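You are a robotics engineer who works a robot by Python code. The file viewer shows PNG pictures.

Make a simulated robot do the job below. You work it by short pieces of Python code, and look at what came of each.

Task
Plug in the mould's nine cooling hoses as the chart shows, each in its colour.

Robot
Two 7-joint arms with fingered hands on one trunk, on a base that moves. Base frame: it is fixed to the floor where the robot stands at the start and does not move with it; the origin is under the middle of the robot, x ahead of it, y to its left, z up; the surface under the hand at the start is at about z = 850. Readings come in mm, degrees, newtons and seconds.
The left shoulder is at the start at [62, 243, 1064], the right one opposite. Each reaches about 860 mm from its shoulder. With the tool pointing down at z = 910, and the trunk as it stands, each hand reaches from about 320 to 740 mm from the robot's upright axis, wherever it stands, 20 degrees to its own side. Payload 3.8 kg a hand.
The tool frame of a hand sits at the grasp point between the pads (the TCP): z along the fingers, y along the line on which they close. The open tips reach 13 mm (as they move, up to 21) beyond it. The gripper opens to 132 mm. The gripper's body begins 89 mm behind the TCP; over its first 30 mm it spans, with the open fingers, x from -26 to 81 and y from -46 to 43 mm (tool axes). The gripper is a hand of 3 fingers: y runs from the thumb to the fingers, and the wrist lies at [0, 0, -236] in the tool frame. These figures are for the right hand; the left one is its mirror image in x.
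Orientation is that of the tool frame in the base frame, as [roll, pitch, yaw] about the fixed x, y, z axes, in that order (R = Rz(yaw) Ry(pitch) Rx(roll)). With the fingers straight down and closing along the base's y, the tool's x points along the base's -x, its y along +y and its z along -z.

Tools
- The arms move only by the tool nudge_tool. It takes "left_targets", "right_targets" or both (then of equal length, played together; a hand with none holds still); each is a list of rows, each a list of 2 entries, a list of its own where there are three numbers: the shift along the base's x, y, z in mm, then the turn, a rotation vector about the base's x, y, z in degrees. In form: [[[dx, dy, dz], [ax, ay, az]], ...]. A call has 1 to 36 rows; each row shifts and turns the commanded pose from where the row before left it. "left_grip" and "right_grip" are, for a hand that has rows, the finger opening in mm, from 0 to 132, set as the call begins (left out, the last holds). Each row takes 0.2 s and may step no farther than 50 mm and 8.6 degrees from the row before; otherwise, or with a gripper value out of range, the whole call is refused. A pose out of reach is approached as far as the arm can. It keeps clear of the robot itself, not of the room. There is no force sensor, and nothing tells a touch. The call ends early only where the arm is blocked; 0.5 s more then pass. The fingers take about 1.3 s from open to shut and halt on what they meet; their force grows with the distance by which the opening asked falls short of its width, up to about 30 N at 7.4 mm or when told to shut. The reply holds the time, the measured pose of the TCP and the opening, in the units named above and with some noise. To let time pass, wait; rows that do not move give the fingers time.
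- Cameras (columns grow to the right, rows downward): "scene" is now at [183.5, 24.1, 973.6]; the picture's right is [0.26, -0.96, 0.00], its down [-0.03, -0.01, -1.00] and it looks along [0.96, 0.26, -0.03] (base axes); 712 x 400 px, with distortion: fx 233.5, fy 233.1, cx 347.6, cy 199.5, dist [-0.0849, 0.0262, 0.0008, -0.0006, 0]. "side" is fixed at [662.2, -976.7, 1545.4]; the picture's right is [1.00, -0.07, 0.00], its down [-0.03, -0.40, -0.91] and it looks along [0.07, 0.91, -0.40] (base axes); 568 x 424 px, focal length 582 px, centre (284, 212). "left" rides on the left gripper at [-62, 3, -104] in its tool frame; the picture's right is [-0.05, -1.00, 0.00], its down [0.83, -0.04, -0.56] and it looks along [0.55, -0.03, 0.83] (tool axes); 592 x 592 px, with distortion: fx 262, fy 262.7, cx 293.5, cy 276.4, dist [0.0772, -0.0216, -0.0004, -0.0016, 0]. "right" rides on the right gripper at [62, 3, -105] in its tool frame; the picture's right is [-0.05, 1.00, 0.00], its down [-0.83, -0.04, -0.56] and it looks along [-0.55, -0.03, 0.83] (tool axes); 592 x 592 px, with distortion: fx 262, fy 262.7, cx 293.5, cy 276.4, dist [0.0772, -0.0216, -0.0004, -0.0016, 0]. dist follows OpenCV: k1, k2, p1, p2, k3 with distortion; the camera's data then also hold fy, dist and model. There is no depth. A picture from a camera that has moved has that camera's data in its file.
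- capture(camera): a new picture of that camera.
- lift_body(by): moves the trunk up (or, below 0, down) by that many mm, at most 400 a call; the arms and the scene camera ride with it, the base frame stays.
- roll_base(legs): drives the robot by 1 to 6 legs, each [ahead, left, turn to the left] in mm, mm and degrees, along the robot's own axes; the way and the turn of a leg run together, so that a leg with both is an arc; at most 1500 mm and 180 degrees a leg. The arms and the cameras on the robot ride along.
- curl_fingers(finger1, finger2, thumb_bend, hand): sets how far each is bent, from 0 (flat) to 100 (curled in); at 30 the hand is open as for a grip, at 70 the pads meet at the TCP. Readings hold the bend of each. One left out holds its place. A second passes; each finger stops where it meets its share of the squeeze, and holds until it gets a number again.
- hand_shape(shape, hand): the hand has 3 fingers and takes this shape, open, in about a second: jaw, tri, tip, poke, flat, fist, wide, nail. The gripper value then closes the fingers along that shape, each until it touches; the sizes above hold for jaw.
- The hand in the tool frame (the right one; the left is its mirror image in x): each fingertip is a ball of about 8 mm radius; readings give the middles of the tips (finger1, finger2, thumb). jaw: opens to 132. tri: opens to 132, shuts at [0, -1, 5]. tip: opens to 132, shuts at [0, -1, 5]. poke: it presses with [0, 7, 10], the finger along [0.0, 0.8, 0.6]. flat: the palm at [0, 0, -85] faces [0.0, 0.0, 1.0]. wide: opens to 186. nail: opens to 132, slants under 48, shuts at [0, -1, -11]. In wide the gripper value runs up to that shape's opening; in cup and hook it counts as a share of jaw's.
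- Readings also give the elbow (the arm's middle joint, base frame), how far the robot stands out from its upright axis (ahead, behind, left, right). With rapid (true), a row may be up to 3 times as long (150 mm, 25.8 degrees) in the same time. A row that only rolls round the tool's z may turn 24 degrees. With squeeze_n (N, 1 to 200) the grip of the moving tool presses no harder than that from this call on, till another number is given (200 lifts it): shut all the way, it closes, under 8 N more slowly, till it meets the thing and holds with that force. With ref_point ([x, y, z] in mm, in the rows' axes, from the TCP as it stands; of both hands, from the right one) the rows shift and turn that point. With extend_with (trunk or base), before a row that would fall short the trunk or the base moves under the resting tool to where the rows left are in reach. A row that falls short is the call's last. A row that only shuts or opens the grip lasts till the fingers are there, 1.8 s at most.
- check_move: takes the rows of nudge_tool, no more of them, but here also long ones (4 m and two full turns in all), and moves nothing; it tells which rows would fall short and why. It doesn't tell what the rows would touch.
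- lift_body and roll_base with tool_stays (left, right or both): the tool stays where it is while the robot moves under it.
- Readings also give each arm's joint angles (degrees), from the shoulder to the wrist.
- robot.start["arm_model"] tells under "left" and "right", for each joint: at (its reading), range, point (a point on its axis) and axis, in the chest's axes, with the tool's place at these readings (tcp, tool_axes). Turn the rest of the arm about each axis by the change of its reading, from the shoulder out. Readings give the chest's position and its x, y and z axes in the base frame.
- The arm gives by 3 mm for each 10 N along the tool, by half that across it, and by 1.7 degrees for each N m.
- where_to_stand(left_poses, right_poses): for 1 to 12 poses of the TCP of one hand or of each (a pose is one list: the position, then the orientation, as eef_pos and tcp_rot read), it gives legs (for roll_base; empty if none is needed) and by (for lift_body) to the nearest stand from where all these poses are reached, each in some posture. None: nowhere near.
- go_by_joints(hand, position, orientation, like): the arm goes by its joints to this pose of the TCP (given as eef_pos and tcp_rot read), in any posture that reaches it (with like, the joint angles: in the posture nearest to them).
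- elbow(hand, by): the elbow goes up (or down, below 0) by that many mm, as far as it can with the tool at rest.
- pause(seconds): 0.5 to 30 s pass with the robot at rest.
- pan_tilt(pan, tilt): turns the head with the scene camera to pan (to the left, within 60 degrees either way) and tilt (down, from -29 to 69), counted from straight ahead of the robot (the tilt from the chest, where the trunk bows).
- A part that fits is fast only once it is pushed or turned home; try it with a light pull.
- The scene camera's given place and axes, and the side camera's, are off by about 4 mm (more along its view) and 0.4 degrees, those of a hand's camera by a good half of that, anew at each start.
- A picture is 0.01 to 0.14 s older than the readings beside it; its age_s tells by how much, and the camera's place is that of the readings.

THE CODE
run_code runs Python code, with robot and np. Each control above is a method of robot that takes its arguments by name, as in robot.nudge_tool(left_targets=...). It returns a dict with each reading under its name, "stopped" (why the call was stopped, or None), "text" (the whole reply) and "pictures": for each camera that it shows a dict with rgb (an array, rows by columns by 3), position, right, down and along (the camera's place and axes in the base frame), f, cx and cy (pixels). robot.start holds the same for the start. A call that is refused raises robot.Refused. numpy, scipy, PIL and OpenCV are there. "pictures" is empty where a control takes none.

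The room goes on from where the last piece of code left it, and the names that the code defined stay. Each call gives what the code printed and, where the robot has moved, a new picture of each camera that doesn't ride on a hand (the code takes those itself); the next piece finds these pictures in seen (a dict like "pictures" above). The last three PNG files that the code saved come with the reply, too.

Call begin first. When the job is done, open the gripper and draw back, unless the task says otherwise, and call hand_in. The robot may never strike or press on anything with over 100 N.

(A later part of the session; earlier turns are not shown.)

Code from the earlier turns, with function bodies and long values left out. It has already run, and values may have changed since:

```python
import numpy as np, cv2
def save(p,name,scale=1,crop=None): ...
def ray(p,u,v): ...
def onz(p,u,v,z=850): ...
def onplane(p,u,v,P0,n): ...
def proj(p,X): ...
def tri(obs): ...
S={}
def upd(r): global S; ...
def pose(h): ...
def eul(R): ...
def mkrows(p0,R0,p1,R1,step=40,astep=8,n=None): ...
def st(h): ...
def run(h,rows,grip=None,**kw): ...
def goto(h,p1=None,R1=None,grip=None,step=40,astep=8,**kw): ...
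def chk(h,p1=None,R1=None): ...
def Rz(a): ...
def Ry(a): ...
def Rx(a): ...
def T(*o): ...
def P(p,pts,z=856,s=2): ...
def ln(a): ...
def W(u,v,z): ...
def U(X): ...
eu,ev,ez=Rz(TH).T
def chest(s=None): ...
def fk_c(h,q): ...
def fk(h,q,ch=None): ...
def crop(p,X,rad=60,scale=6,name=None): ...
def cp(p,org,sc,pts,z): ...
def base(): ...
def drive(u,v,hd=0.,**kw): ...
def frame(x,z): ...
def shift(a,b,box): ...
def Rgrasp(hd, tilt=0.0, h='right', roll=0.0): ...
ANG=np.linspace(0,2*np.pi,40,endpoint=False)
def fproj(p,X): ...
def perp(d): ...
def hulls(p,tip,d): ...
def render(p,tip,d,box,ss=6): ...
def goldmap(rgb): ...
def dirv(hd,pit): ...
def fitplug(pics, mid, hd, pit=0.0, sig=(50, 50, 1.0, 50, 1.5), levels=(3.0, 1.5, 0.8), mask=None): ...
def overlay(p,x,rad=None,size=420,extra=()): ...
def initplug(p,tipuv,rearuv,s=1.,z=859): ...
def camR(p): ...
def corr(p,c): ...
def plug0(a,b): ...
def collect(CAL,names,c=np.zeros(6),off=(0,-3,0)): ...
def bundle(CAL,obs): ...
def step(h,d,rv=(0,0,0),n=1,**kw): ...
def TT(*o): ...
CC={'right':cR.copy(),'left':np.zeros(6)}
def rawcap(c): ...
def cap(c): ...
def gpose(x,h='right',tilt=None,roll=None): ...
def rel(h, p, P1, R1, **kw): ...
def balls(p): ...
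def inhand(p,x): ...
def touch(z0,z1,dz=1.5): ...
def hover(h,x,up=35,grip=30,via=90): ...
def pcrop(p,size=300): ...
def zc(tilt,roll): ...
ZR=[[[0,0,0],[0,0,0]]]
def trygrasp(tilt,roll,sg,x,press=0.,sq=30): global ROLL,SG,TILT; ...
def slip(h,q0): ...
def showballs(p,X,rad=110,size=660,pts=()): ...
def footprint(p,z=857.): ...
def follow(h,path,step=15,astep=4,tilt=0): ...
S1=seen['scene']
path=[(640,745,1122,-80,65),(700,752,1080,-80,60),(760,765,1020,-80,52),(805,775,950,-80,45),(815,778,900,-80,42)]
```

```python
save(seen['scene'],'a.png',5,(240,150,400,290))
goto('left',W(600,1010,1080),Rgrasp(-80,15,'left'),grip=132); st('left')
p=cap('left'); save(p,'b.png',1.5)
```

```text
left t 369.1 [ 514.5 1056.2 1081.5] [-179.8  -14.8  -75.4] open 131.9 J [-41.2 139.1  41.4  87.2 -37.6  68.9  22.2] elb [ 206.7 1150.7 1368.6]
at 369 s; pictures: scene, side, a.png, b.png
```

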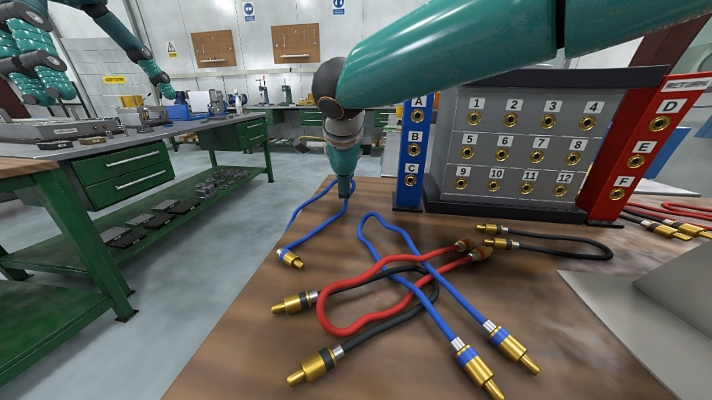

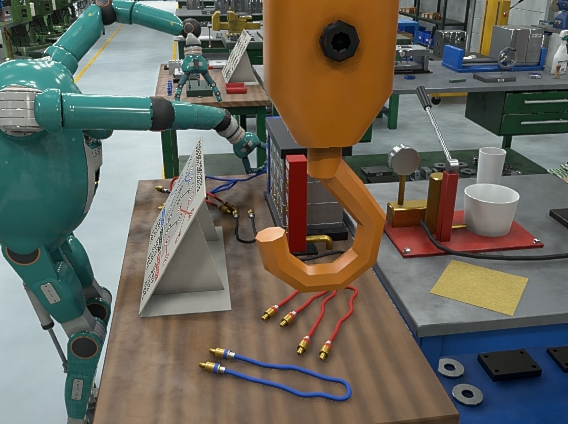

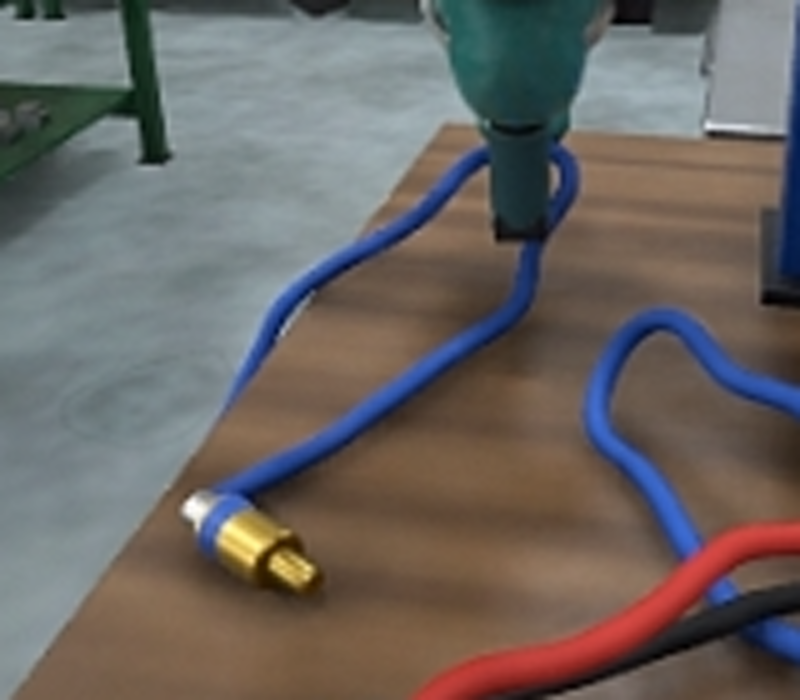

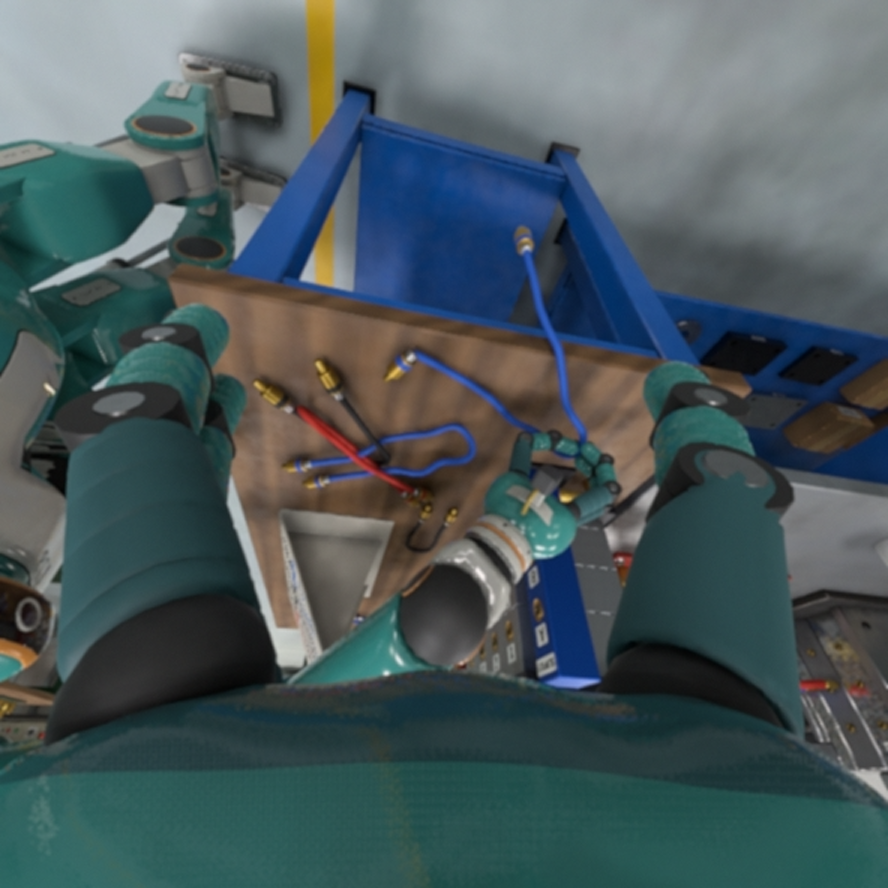

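```python
tl=[]
path=[(790,805,980,-80,48),(750,815,1060,-78,56),(710,815,1140,-75,62),(680,800,1180,-75,65)]
for w in path:
    follow('right',[w],step=10); q=cap('right'); tl.append(pcrop(q,250)); print(S['right_fingertips'])
follow('right',[(600,755,1180,-78,65)],step=10); upd(robot.pause(seconds=3))
p=cap('left'); save(p,'b.png',1.2); save(np.hstack(tl),'a.png')
```

```text
[[11.9, 4.7, -9.4], [-11.7, 5.6, -11.0], [-0.4, -11.1, -11.0]]
[[11.9, 4.7, -9.4], [-11.7, 5.6, -11.0], [-0.4, -11.1, -11.0]]
[[11.9, 4.7, -9.4], [-11.7, 5.6, -11.0], [-0.4, -11.1, -11.0]]
[[11.9, 4.7, -9.4], [-11.7, 5.6, -11.0], [-0.4, -11.1, -11.0]]
at 384 s; pictures: scene, side, b.png, a.png
```

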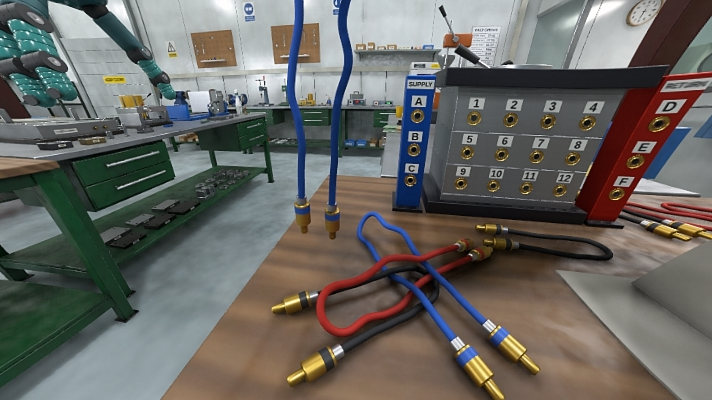

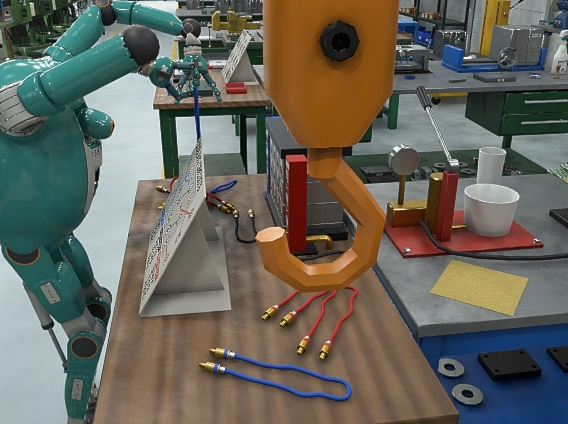

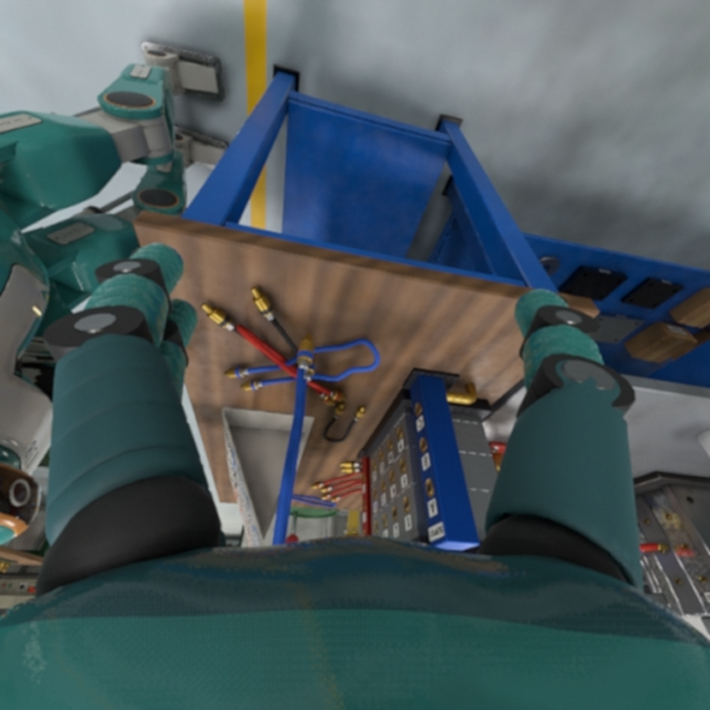

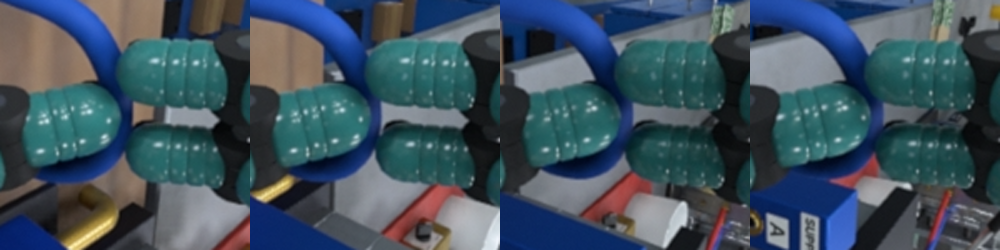

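```python
goto('left',W(520,1050,1150),Rgrasp(-60,15,'left'))
path=[(580,758,1150,-80,65),(625,760,1135,-80,65),(690,762,1110,-80,62),(750,765,1072,-80,58),(805,768,1020,-78,55),(845,770,960,-75,53),(860,772,920,-75,53)]
follow('right',path,step=12); upd(robot.pause(seconds=1)); st('right')
```

```text
right t 399.9 [793.6 839.1 921.7] [127.2   0.2 109.9] open 0.0 J [ 93.8   9.8 -94.6  46.1  47.3 -38.   72.2] elb [ 441.2  549.5 1156.4]
at 400 s; pictures: scene, side
```

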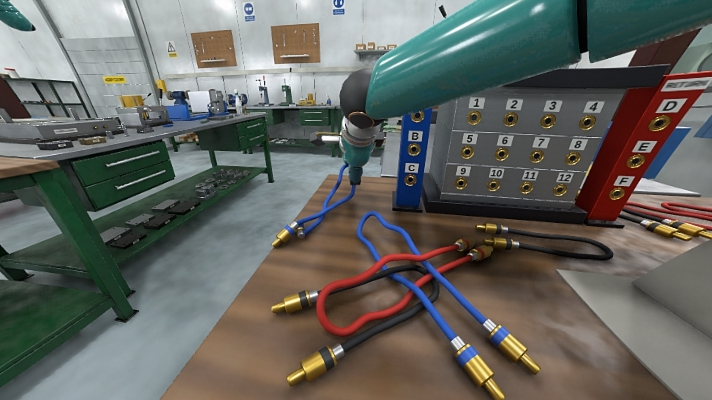

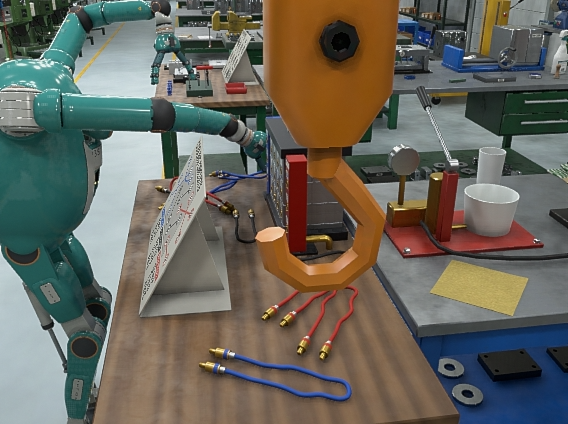

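```python
upd(robot.hand_shape(shape='nail',hand='left'))
goto('left',W(590,930,1000),Rgrasp(-80,5,'left'),grip=60); st('left')
p=cap('left'); save(p,'b.png',1.7); Q3=p
```

```text
left t 403.1 [513.4 975.4 999.3] [-179.8   -5.1  -75.5] open 60.3 J [-56.2 146.7  58.2  97.3 -57.1  62.7  46.7] elb [ 261.9 1129.1 1339.1]
at 403 s; pictures: scene, side, b.png
```

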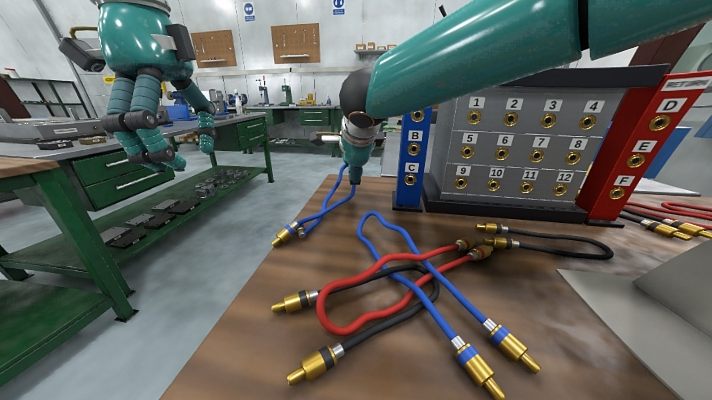

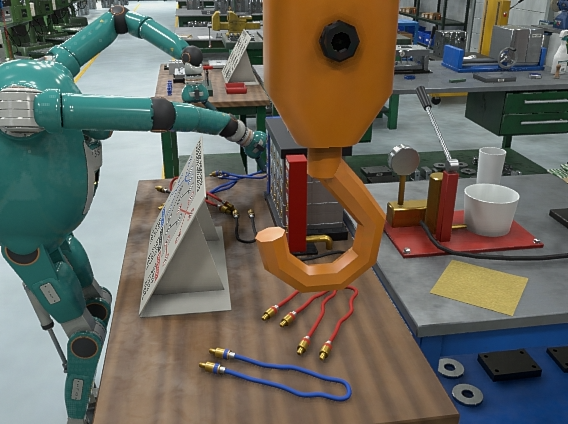

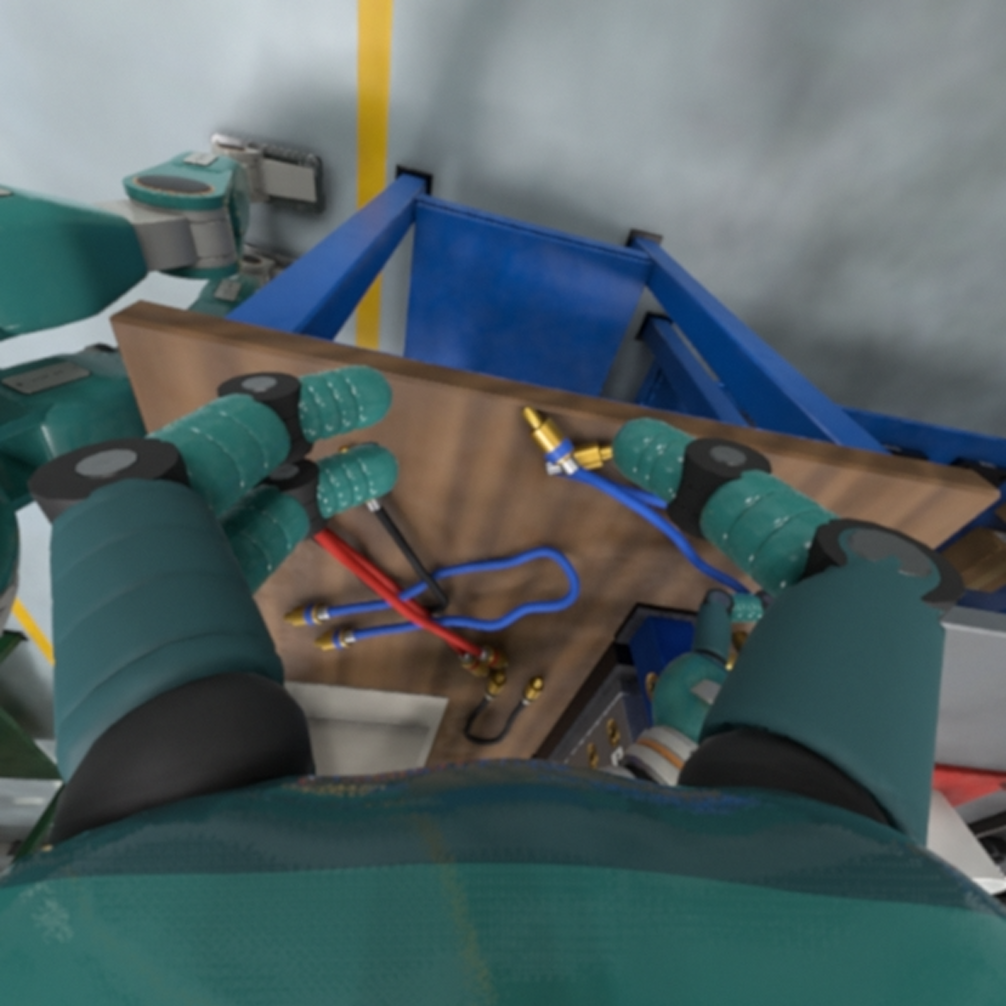

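```python
goto('left',W(560,1020,1050),Rgrasp(-80,15,'left'))
path=[(815,785,1000,-75,55),(760,795,1080,-75,58),(700,795,1150,-75,62),(660,780,1200,-78,65),(610,690,1260,-78,65)]
follow('right',path,step=10); upd(robot.pause(seconds=3)); print(S['right_fingertips'])
def Rplug(d,side,tilt,h):
    # d: plug direction (base); side: direction from the plug toward the wrist
    d=np.array(d,float);d/=np.linalg.norm(d);s=np.array(side,float);s-=d*(s@d);s/=np.linalg.norm(s)
    t=np.radians(tilt);z=-s*np.cos(t)+d*np.sin(t);f=d*np.cos(t)+s*np.sin(t)
    x=-f if h=='right' else f
    return np.stack([x,np.cross(z,x),z],1)
print(np.abs(Rplug(eu,ez,18,'left')-Rgrasp(0,18,'left')).max(),np.abs(Rplug(eu,ez,18,'right')-Rgrasp(0,18,'right')).max())
Ra=Rplug(-ez,ev*0.94-eu*0.34,18,'left')
print(chk('left',W(575,810,1010),Ra)['text'])
goto('left',W(560,880,1020),Ra,grip=40); goto('left',W(585,790,1000),Ra,step=20); st('left'); upd(robot.pause(seconds=1))
upd(robot.pan_tilt(pan=10,tilt=15))
p=cap('left'); save(p,'b.png',1.5)
```

```text
[[11.9, 4.7, -9.4], [-11.7, 5.6, -11.0], [-0.4, -11.1, -11.0]]
1.1102230246251565e-16 1.1102230246251565e-16
every row is in reach
left fingertips at the last pose, as now bent (base frame): [[540.0, 870.0, 1022.0], [537.0, 876.0, 999.0], [468.0, 842.0, 1011.0]]
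left t 426.7 [517.3 836.  999.1] [-179.9   72.2  115. ] open 39.9 J [  23.2   55.2  -15.6  118.2  -77.4   44.8 -132.5] elb [ 169.1 1187.3 1002.6]
at 429 s; pictures: scene, side, b.png
```

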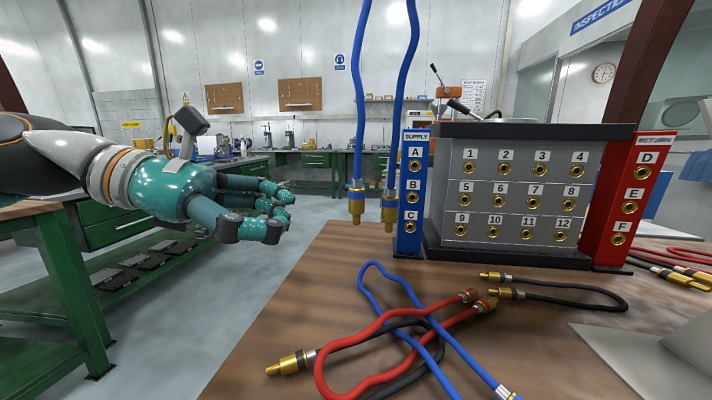

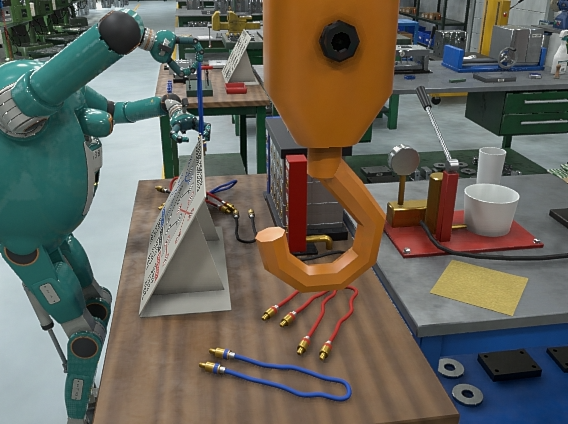

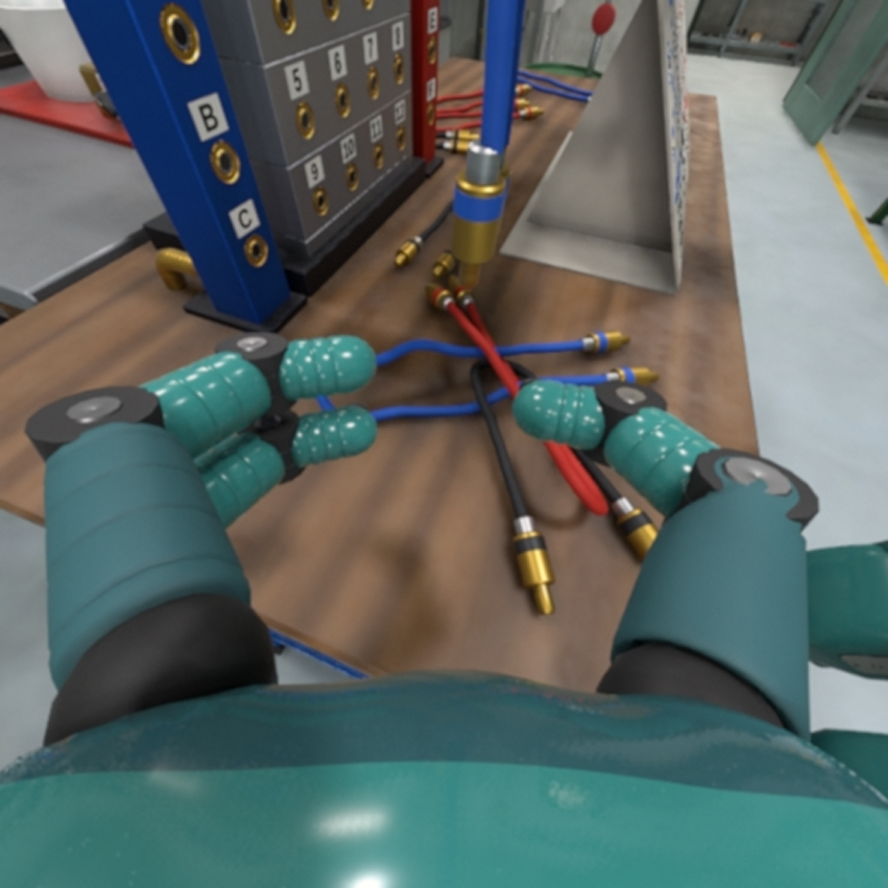

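```python
def unit(v): v=np.array(v,float);return v/np.linalg.norm(v)
def fitp(pics,mid,d0,sig=(50,50,50,50,50),levels=(3.,1.5,.8),axes=None):
    # params: shift along the columns of axes (default base axes), turn toward a (horizontal side) and b
    d0=unit(d0);a,b=perp(d0);A=np.eye(3) if axes is None else axes;x=np.zeros(5);sig=np.array(sig,float);mid=np.array(mid,float)
    def td(x): d=unit(d0+np.radians(x[3])*a+np.radians(x[4])*b);return mid+A@x[:3]+30*d,d
    for bl in levels:
        dat=[]
        for p in pics:
            tip,d=td(x);al=np.vstack([h for h,l in hulls(p,tip,d)]);m=int(3+2.5*bl)
            Hh,Ww=p['rgb'].shape[:2]
            box=(max(0,int(al[:,0].min())-m),max(0,int(al[:,1].min())-m),min(Ww,int(al[:,0].max())+m),min(Hh,int(al[:,1].max())+m))
            g,teal=goldmap(p['rgb'][box[1]:box[3],box[0]:box[2]])
            sz=(box[2]-box[0],box[3]-box[1])
            lab=cv2.resize((render(p,tip,d,box)>0).astype(np.float32),sz,interpolation=cv2.INTER_AREA)>0.2
            w=cv2.dilate(lab.astype(np.uint8),cv2.getStructuringElement(cv2.MORPH_ELLIPSE,(2*m-1,2*m-1))).astype(np.float32)
            teal=cv2.morphologyEx(teal.astype(np.uint8),cv2.MORPH_OPEN,np.ones((3,3),np.uint8))
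            w*=1-cv2.dilate(teal,cv2.getStructuringElement(cv2.MORPH_ELLIPSE,(7,7)))
            if 'mask' in p: w*=p['mask'][box[1]:box[3],box[0]:box[2]]
            dat.append((p,box,sz,g,w))
        def res(x):
            tip,d=td(x);r=[]
            for p,box,sz,g,w in dat:
                m=cv2.resize((render(p,tip,d,box)==1).astype(np.float32),sz,interpolation=cv2.INTER_AREA)
                m=cv2.GaussianBlur(m,(0,0),0.7)
                r.append(cv2.GaussianBlur((m-g)*w,(0,0),bl).ravel())
            return np.concatenate(r+[x/sig*0.7])
        stp=np.array([.3,.3,.3,1,1])
        for it in range(7):
            r0=res(x);J=np.stack([(res(x+np.eye(5)[i]*stp[i])-res(x-np.eye(5)[i]*stp[i]))/(2*stp[i]) for i in range(5)],1)
            dx=-np.linalg.solve(J.T@J+1e-3*np.eye(5),J.T@r0);dx/=max(1,np.abs(dx/[4,4,4,8,8]).max());x+=dx
            if np.abs(dx/stp).max()<.15:break
    tip,d=td(x)
    return tip-30*d,d,float(np.sqrt((r0**2).sum()/sum(q[3].sum()+1 for q in dat)))
def ov(p,m,d,**kw): return overlay(p,np.array([*m,np.degrees(np.arctan2(d[1],d[0])),np.degrees(np.arcsin(np.clip(d[2],-1,1)))]),**kw)
S1=cap('scene')
X,e=tri([(S1,356,207),(p,478/1.5,222/1.5)]);print(U(X),e)
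m,d,e=fitp([p],X,-ez,sig=(5,5,5,3,3));print('left only',U(m),U(d),e)
m2,d2,e=fitp([S1],X,-ez,sig=(5,5,5,3,3),levels=(1.5,.8));print('scene only',U(m2),U(d2),e)
m3,d3,e=fitp([p,S1],X,-ez,sig=(15,15,15,3,3),levels=(1.5,.8));print('both',U(m3),U(d3),e)
def gp(m,d,side,tilt,h,sg,zc_=-12.5,y=-1.0):
    R=Rplug(d,side,tilt,h);c=m-(sg-30)*d;return c-R@np.array([0,y,zc_]),R
side=ev*0.94-eu*0.34
P1,R1_=gp(m3,d3,side,18,'left',33)
rel('left',p,P1+side*30,R1_,step=12,grip=36); upd(robot.pause(seconds=1))
p=cap('left');S1=cap('scene')
m,d,e=fitp([p],m3,d3,sig=(5,5,5,3,3));print('left only',U(m),U(d),e)
m3,d3,e=fitp([p,S1],m3,d3,sig=(15,15,15,3,3),levels=(1.5,.8));print('both',U(m3),U(d3),e)
def balls2(p,q):
    out=[]
    for t in p['tips']:
        c=p['tp']+p['tR']@t;w=unit(c-q['position']);a,b=perp(w);out.append(c+8*(np.outer(np.cos(ANG),a)+np.outer(np.sin(ANG),b)))
    return out
save(np.hstack([ov(p,m3,d3,rad=110,size=600,extra=balls(p)),ov(S1,m3,d3,rad=60,size=600,extra=balls2(p,S1))]),'a.png')
```

```text
[ 595.33  724.13 1015.76] [3.6, 3.6]
left only [ 601.18  708.93 1013.01] [-0.02  0.09 -1.  ] 0.3697170767565951
scene only [ 606.61  727.23 1016.6 ] [ 0.01  0.   -1.  ] 0.3440838400212312
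both [ 597.41  724.63 1020.23] [ 0.03  0.06 -1.  ] 0.45082897847693754
left only [ 599.29  711.8  1013.1 ] [ 0.01 -0.06 -1.  ] 0.47755100811744877
both [ 595.76  722.77 1024.1 ] [ 0.05 -0.06 -1.  ] 0.6455388548849559
at 432 s; pictures: scene, side, a.png
```

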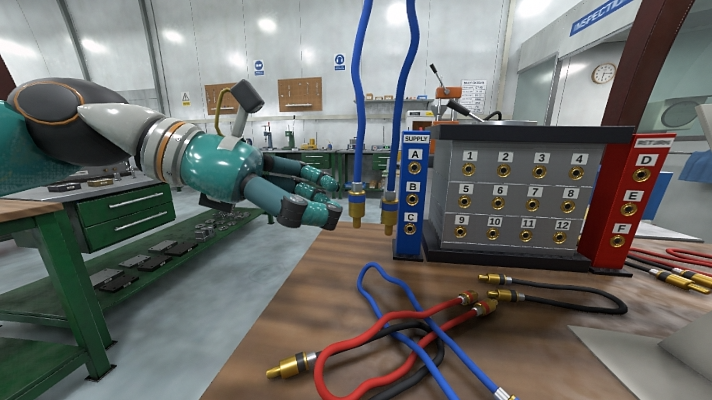

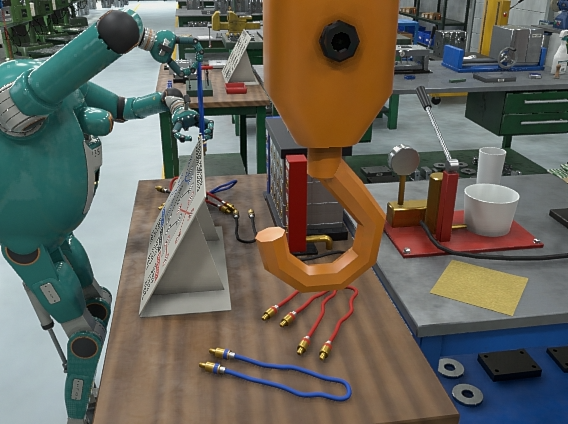

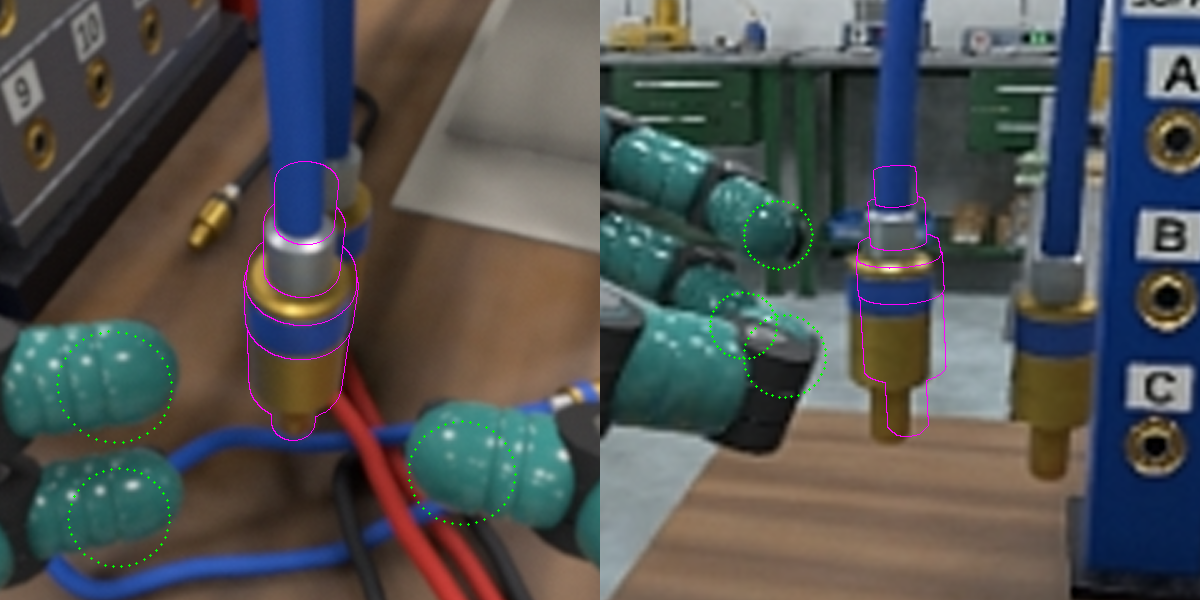

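```python
CC['left']=np.array([-0.9,2.4,0,0,0,0.])
def airfix(m0):
    p=cap('left');S1=cap('scene')
    m,d,e=fitp([p],m0,-ez,sig=(4,4,4,1,1))
    m2,d2,e2=fitp([S1],m0,-ez,sig=(4,4,4,1,1),levels=(1.5,.8))
    w=unit(m-p['position']);n=unit(np.cross(m2-S1['position'],ez))
    X=p['position']+w*((m2-2*ev-p['position'])@n)/(w@n)
    print(U(m),U(m2),'->',U(X),round(e,2),round(e2,2));return p,S1,X,m,d,m2,d2
p,S1,X,m,d,m2,d2=airfix(m3-[0,0,6])
P1,R1_=gp(X,-ez,side,18,'left',33)
rel('left',p,P1,R1_,step=8); upd(robot.pause(seconds=1))
p=cap('left');S1=cap('scene')
m,d,e=fitp([p],X,-ez,sig=(3,3,3,1,1));print(U(m),U(X),'in hand',p['tR'].T@(X-p['tp']),p['tR'].T@(m-p['tp']))
save(np.hstack([ov(p,m,d,rad=90,size=600,extra=balls(p)),ov(S1,X+2*ev,-ez,rad=45,size=600,extra=balls2(p,S1))]),'a.png')
```

```text
[ 597.35  711.13 1008.99] [ 609.84  727.42 1015.8 ] -> [ 593.49  723.18 1021.3 ] 0.49 0.37
[ 595.66  717.32 1015.66] [ 593.49  723.18 1021.3 ] in hand [  2.73  -1.57 -12.4 ] [ 6.13 -1.52 -4.71]
at 434 s; pictures: scene, side, a.png
```

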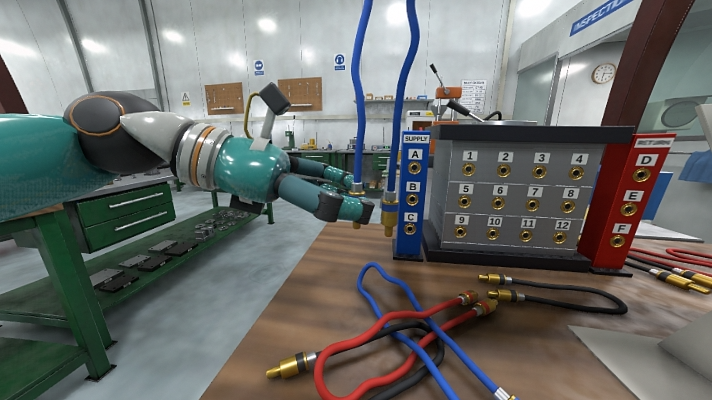

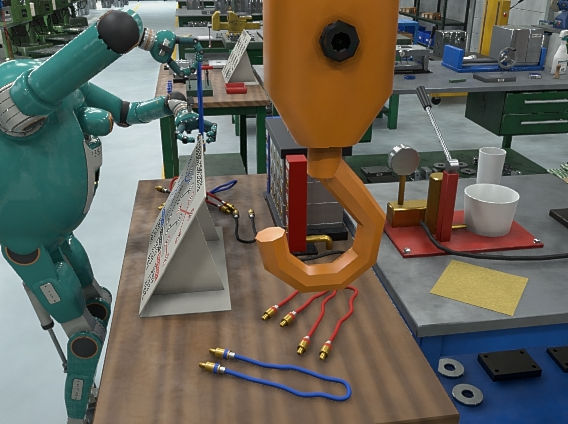

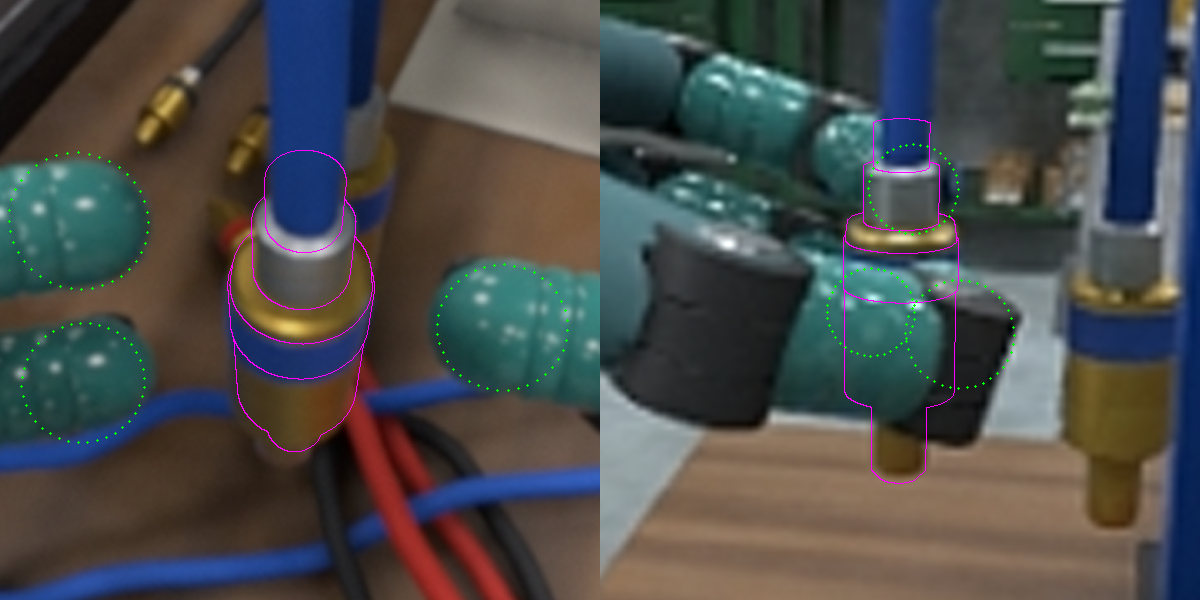

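```python
step('left',[0,0,2])
run('left',ZR,grip=0,squeeze_n=12); upd(robot.pause(seconds=1.5)); print(S['left_opening'],S['left_fingertips'])
q0=cap('left')
run('left',ZR,grip=0,squeeze_n=20); upd(robot.pause(seconds=1.5)); print(S['left_opening'],S['left_fingertips'])
q1=cap('left'); S1=cap('scene')
save(np.hstack([pcrop(q0,400),pcrop(q1,400),crop(S1,X,40,5)]),'a.png')
print(q1['rgb'][330,293],q1['rgb'][315,293],q1['rgb'][325,280],q1['rgb'][350,250])
```

```text
10.1 [[-12.3, 9.9, -11.0], [12.0, 12.8, -10.8], [0.9, -15.9, -12.5]]
9.9 [[-11.5, 10.7, -11.8], [12.4, 11.9, -11.3], [-0.2, -15.9, -13.3]]
[59 45 34] [65 51 45] [45 33 23] [ 41  73 147]
at 440 s; pictures: scene, side, a.png
```

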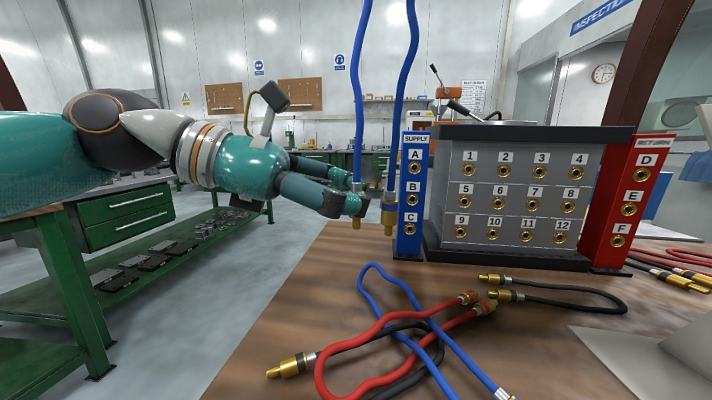

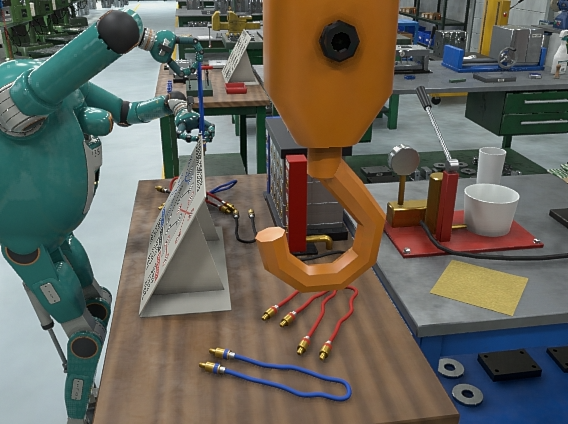

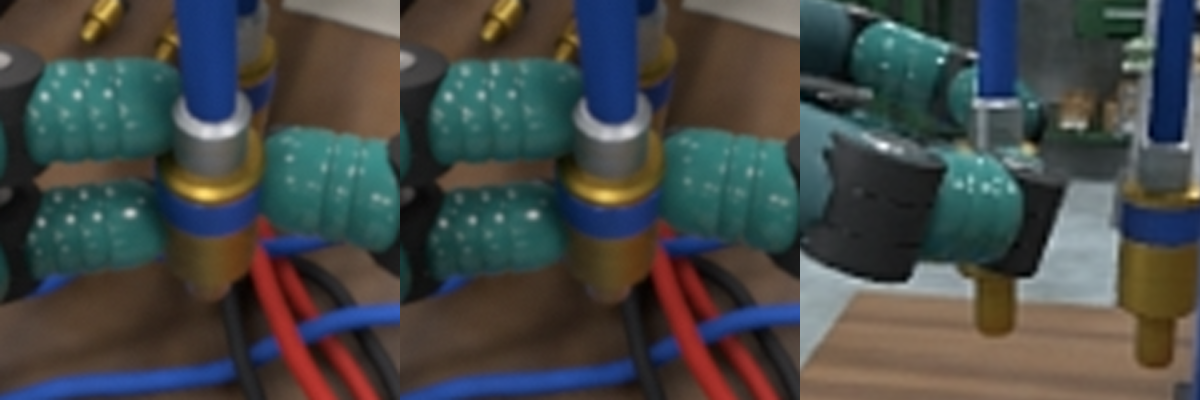

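```python
def both(PL_,RL,PR,RR,step=12,astep=4):
    pl,Rl=pose('left');pr,Rr=pose('right')
    RL=Rl if RL is None else RL;RR=Rr if RR is None else RR
    n=max(len(mkrows(pl,Rl,PL_,RL,step,astep)),len(mkrows(pr,Rr,PR,RR,step,astep)))
    a=mkrows(pl,Rl,PL_,RL,n=n);b=mkrows(pr,Rr,PR,RR,n=n)
    c=robot.check_move(left_targets=a[:36],right_targets=b[:36])['text']
    if 'every row' not in c: print(c);return False
    for i in range(0,n,36): upd(robot.nudge_tool(left_targets=a[i:i+36],right_targets=b[i:i+36]))
    return True
print(U(pose('left')[0]),U(pose('right')[0]))
ok=both(W(600,745,960),None,W(640,700,1170),Rgrasp(-70,0,roll=65))
ok=ok and both(W(620,755,950),None,W(720,715,1100),Rgrasp(-65,0,roll=60))
ok=ok and both(W(650,765,950),None,W(790,745,1020),Rgrasp(-65,0,roll=55))
st('left');st('right');q=cap('left');save(np.hstack([pcrop(q1),pcrop(q)]),'a.png')
```

```text
[ 601.62  712.7  1022.9 ] [ 613.12  692.69 1260.7 ]
left t 447.3 [586.2 815.8 949.8] [179.8  71.9 114.4] open 5.9 J [  32.1   45.4  -24.1   99.8  -76.9   46.4 -143.3] elb [ 223.6 1144.7  984.3]
right t 447.3 [ 724.8  805.3 1018.8] [125.    0.  119.8] open 0.0 J [100.5  32.9 -91.6  85.6  42.5 -44.9  77.8] elb [ 458.6  441.2 1234.2]
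at 447 s; pictures: scene, side, a.png
```

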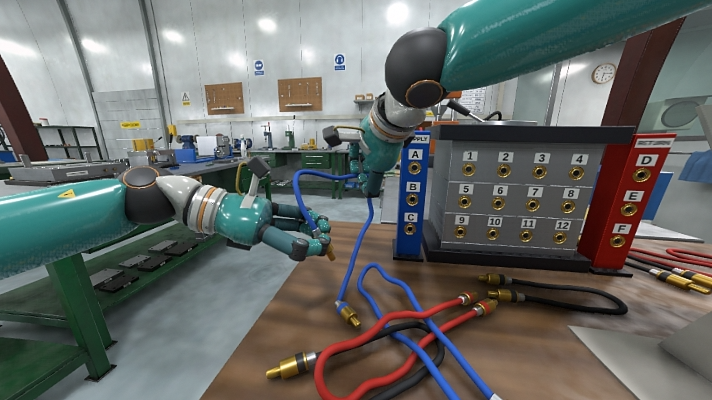

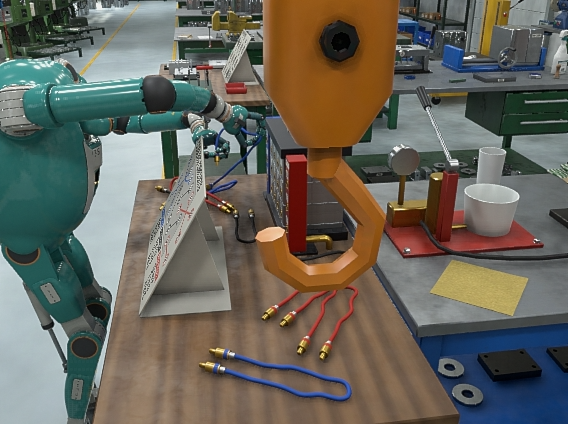

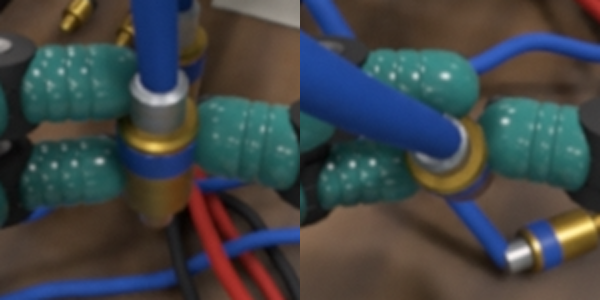

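```python
goto('left',W(615,765,905),None,step=10)
run('left',ZR,grip=50); upd(robot.pause(seconds=1))
goto('left',W(585,860,935),None,step=15); goto('left',W(540,950,1020),None)
st('left')
upd(robot.pan_tilt(pan=10,tilt=25))
```

```text
left t 454.8 [ 459.5  991.  1020.9] [179.8  71.7 114.3] open 49.9 J [   2.1   64.4    9.5  110.3  -51.4   62.1 -155.1] elb [  72.6 1221.3 1042.2]
at 456 s; pictures: scene, side
```

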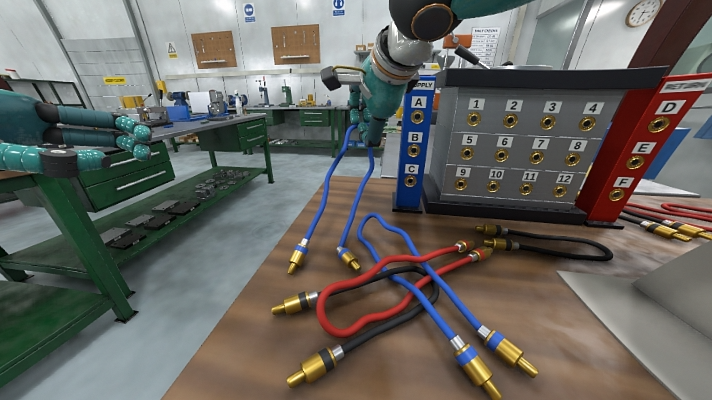

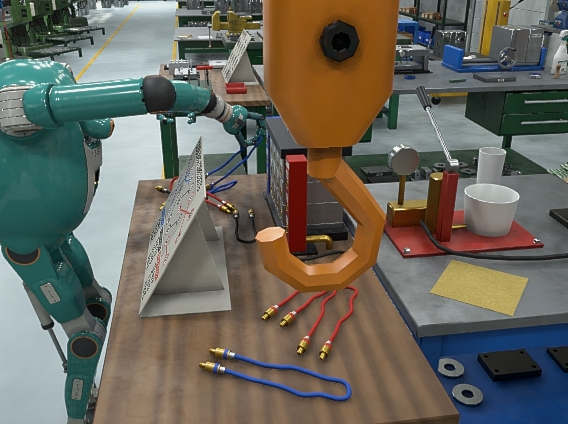

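```python
follow('right',[(840,760,965,-68,53),(862,768,918,-70,50)],step=12)
s1=cap('scene')
run('right',ZR,grip=30); upd(robot.pause(seconds=1))
goto('right',W(880,770,935),None,step=10); goto('right',W(860,770,1010),None,step=15); goto('right',W(700,700,1150),Rgrasp(-70,0,roll=50))
st('right'); save(s1,'a.png',3,(240,150,440,310))
```

```text
right t 465.9 [ 641.2  754.2 1151.8] [130.2   0.1 114.6] open 28.2 J [117.   47.  -87.3 106.2  64.3 -61.1  77.6] elb [ 422.3  391.1 1340.8]
at 466 s; pictures: scene, side, a.png
```

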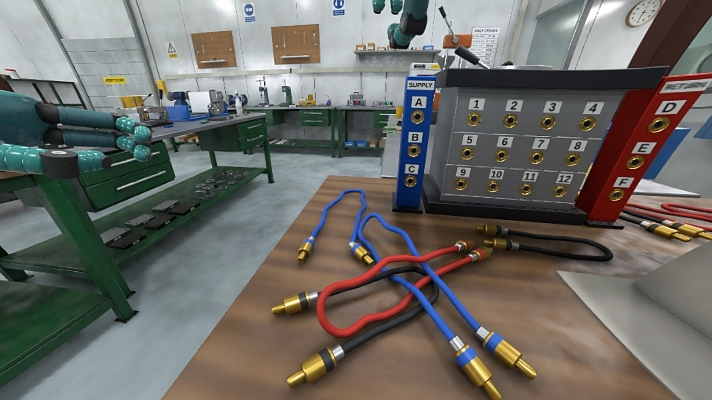

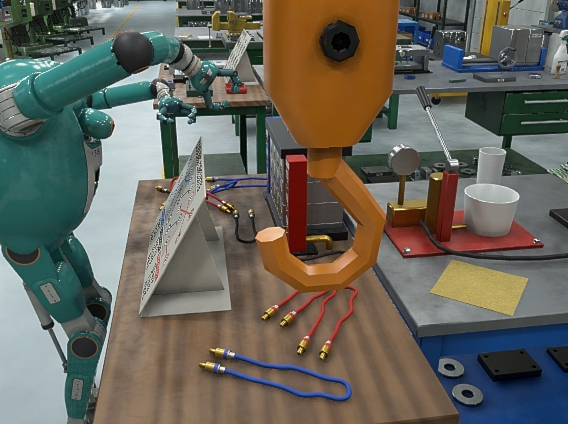

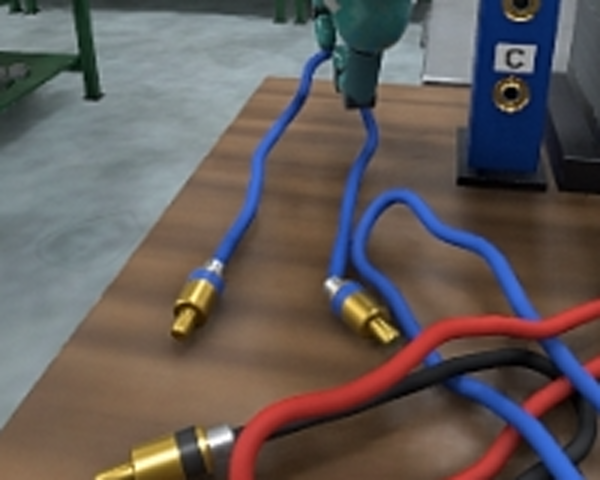

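```python
goto('left',W(520,960,1150),Rgrasp(-60,25,'left'),grip=60)
goto('right',W(640,600,1180),Rgrasp(0,25))
drive(150,630,20); st('right'); st('left')
MV=[]
for (u,v,z,hd,t,ro) in [(700,620,1000,0,25,0),(730,600,960,0,15,0),(720,560,990,-15,30,0),(720,660,980,-30,25,0),(700,600,1020,20,40,0)]:
    c=chk('right',W(u,v,z),Rgrasp(hd,t,roll=ro))['text']
    if 'every row' not in c: print(c);continue
    goto('right',W(u,v,z),Rgrasp(hd,t,roll=ro),grip=100,step=25); upd(robot.pause(seconds=.5)); MV.append(cap('right')); st('right')
save(np.hstack([MV[1]['rgb'],MV[3]['rgb']]),'a.png')
```

```text
base (array([148.94, 626.5 ]), 20.7) [510.0, 280.0, 543.0, 412.0]
right t 472.7 [ 575.6  780.1 1180.5] [ 180.    25.3 -155.4] open 28.2 J [126.6  53.8 -88.4 100.3  99.4 -80.1 -16.8] elb [ 487.1  439.2 1386.9]
left t 472.7 [ 330.6 1052.3 1053. ] [131.   48.1  60.9] open 60.0 J [  29.8   35.7   28.6  101.6  -74.9  114.8 -172.6] elb [  61.3 1090.9  959.1]
right t 475.5 [645.7 675.5 999.4] [ 180.    24.9 -175.1] open 99.6 J [ 110.3   62.1 -101.2  111.    78.7  -69.6    5. ] elb [ 518.5  387.4 1310.5]
right t 477.1 [678.4 660.2 959.9] [ 179.8   15.2 -175.6] open 99.6 J [ 103.8   61.2 -100.2   97.8   88.5  -66.3  -10.5] elb [ 530.6  382.9 1284.8]
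right t 478.7 [672.6 615.8 989.1] [-179.9   30.   169.9] open 99.6 J [ 109.3   65.8 -105.1  113.1   72.1  -73.6   19. ] elb [ 517.6  367.6 1308.5]
right t 480.6 [662.6 716.7 981. ] [-179.8   24.8  154.5] open 99.6 J [ 109.    45.1 -100.7   90.5   85.4  -80.5   28. ] elb [ 530.4  478.7 1290.2]
right t 482.9 [ 649.2  654.9 1019.9] [ 179.8   40.  -155.3] open 99.6 J [ 110.6   74.8 -106.2  126.8   55.2  -58.1    0.1] elb [ 498.5  314.9 1320.7]
at 483 s; pictures: scene, side, a.png
```

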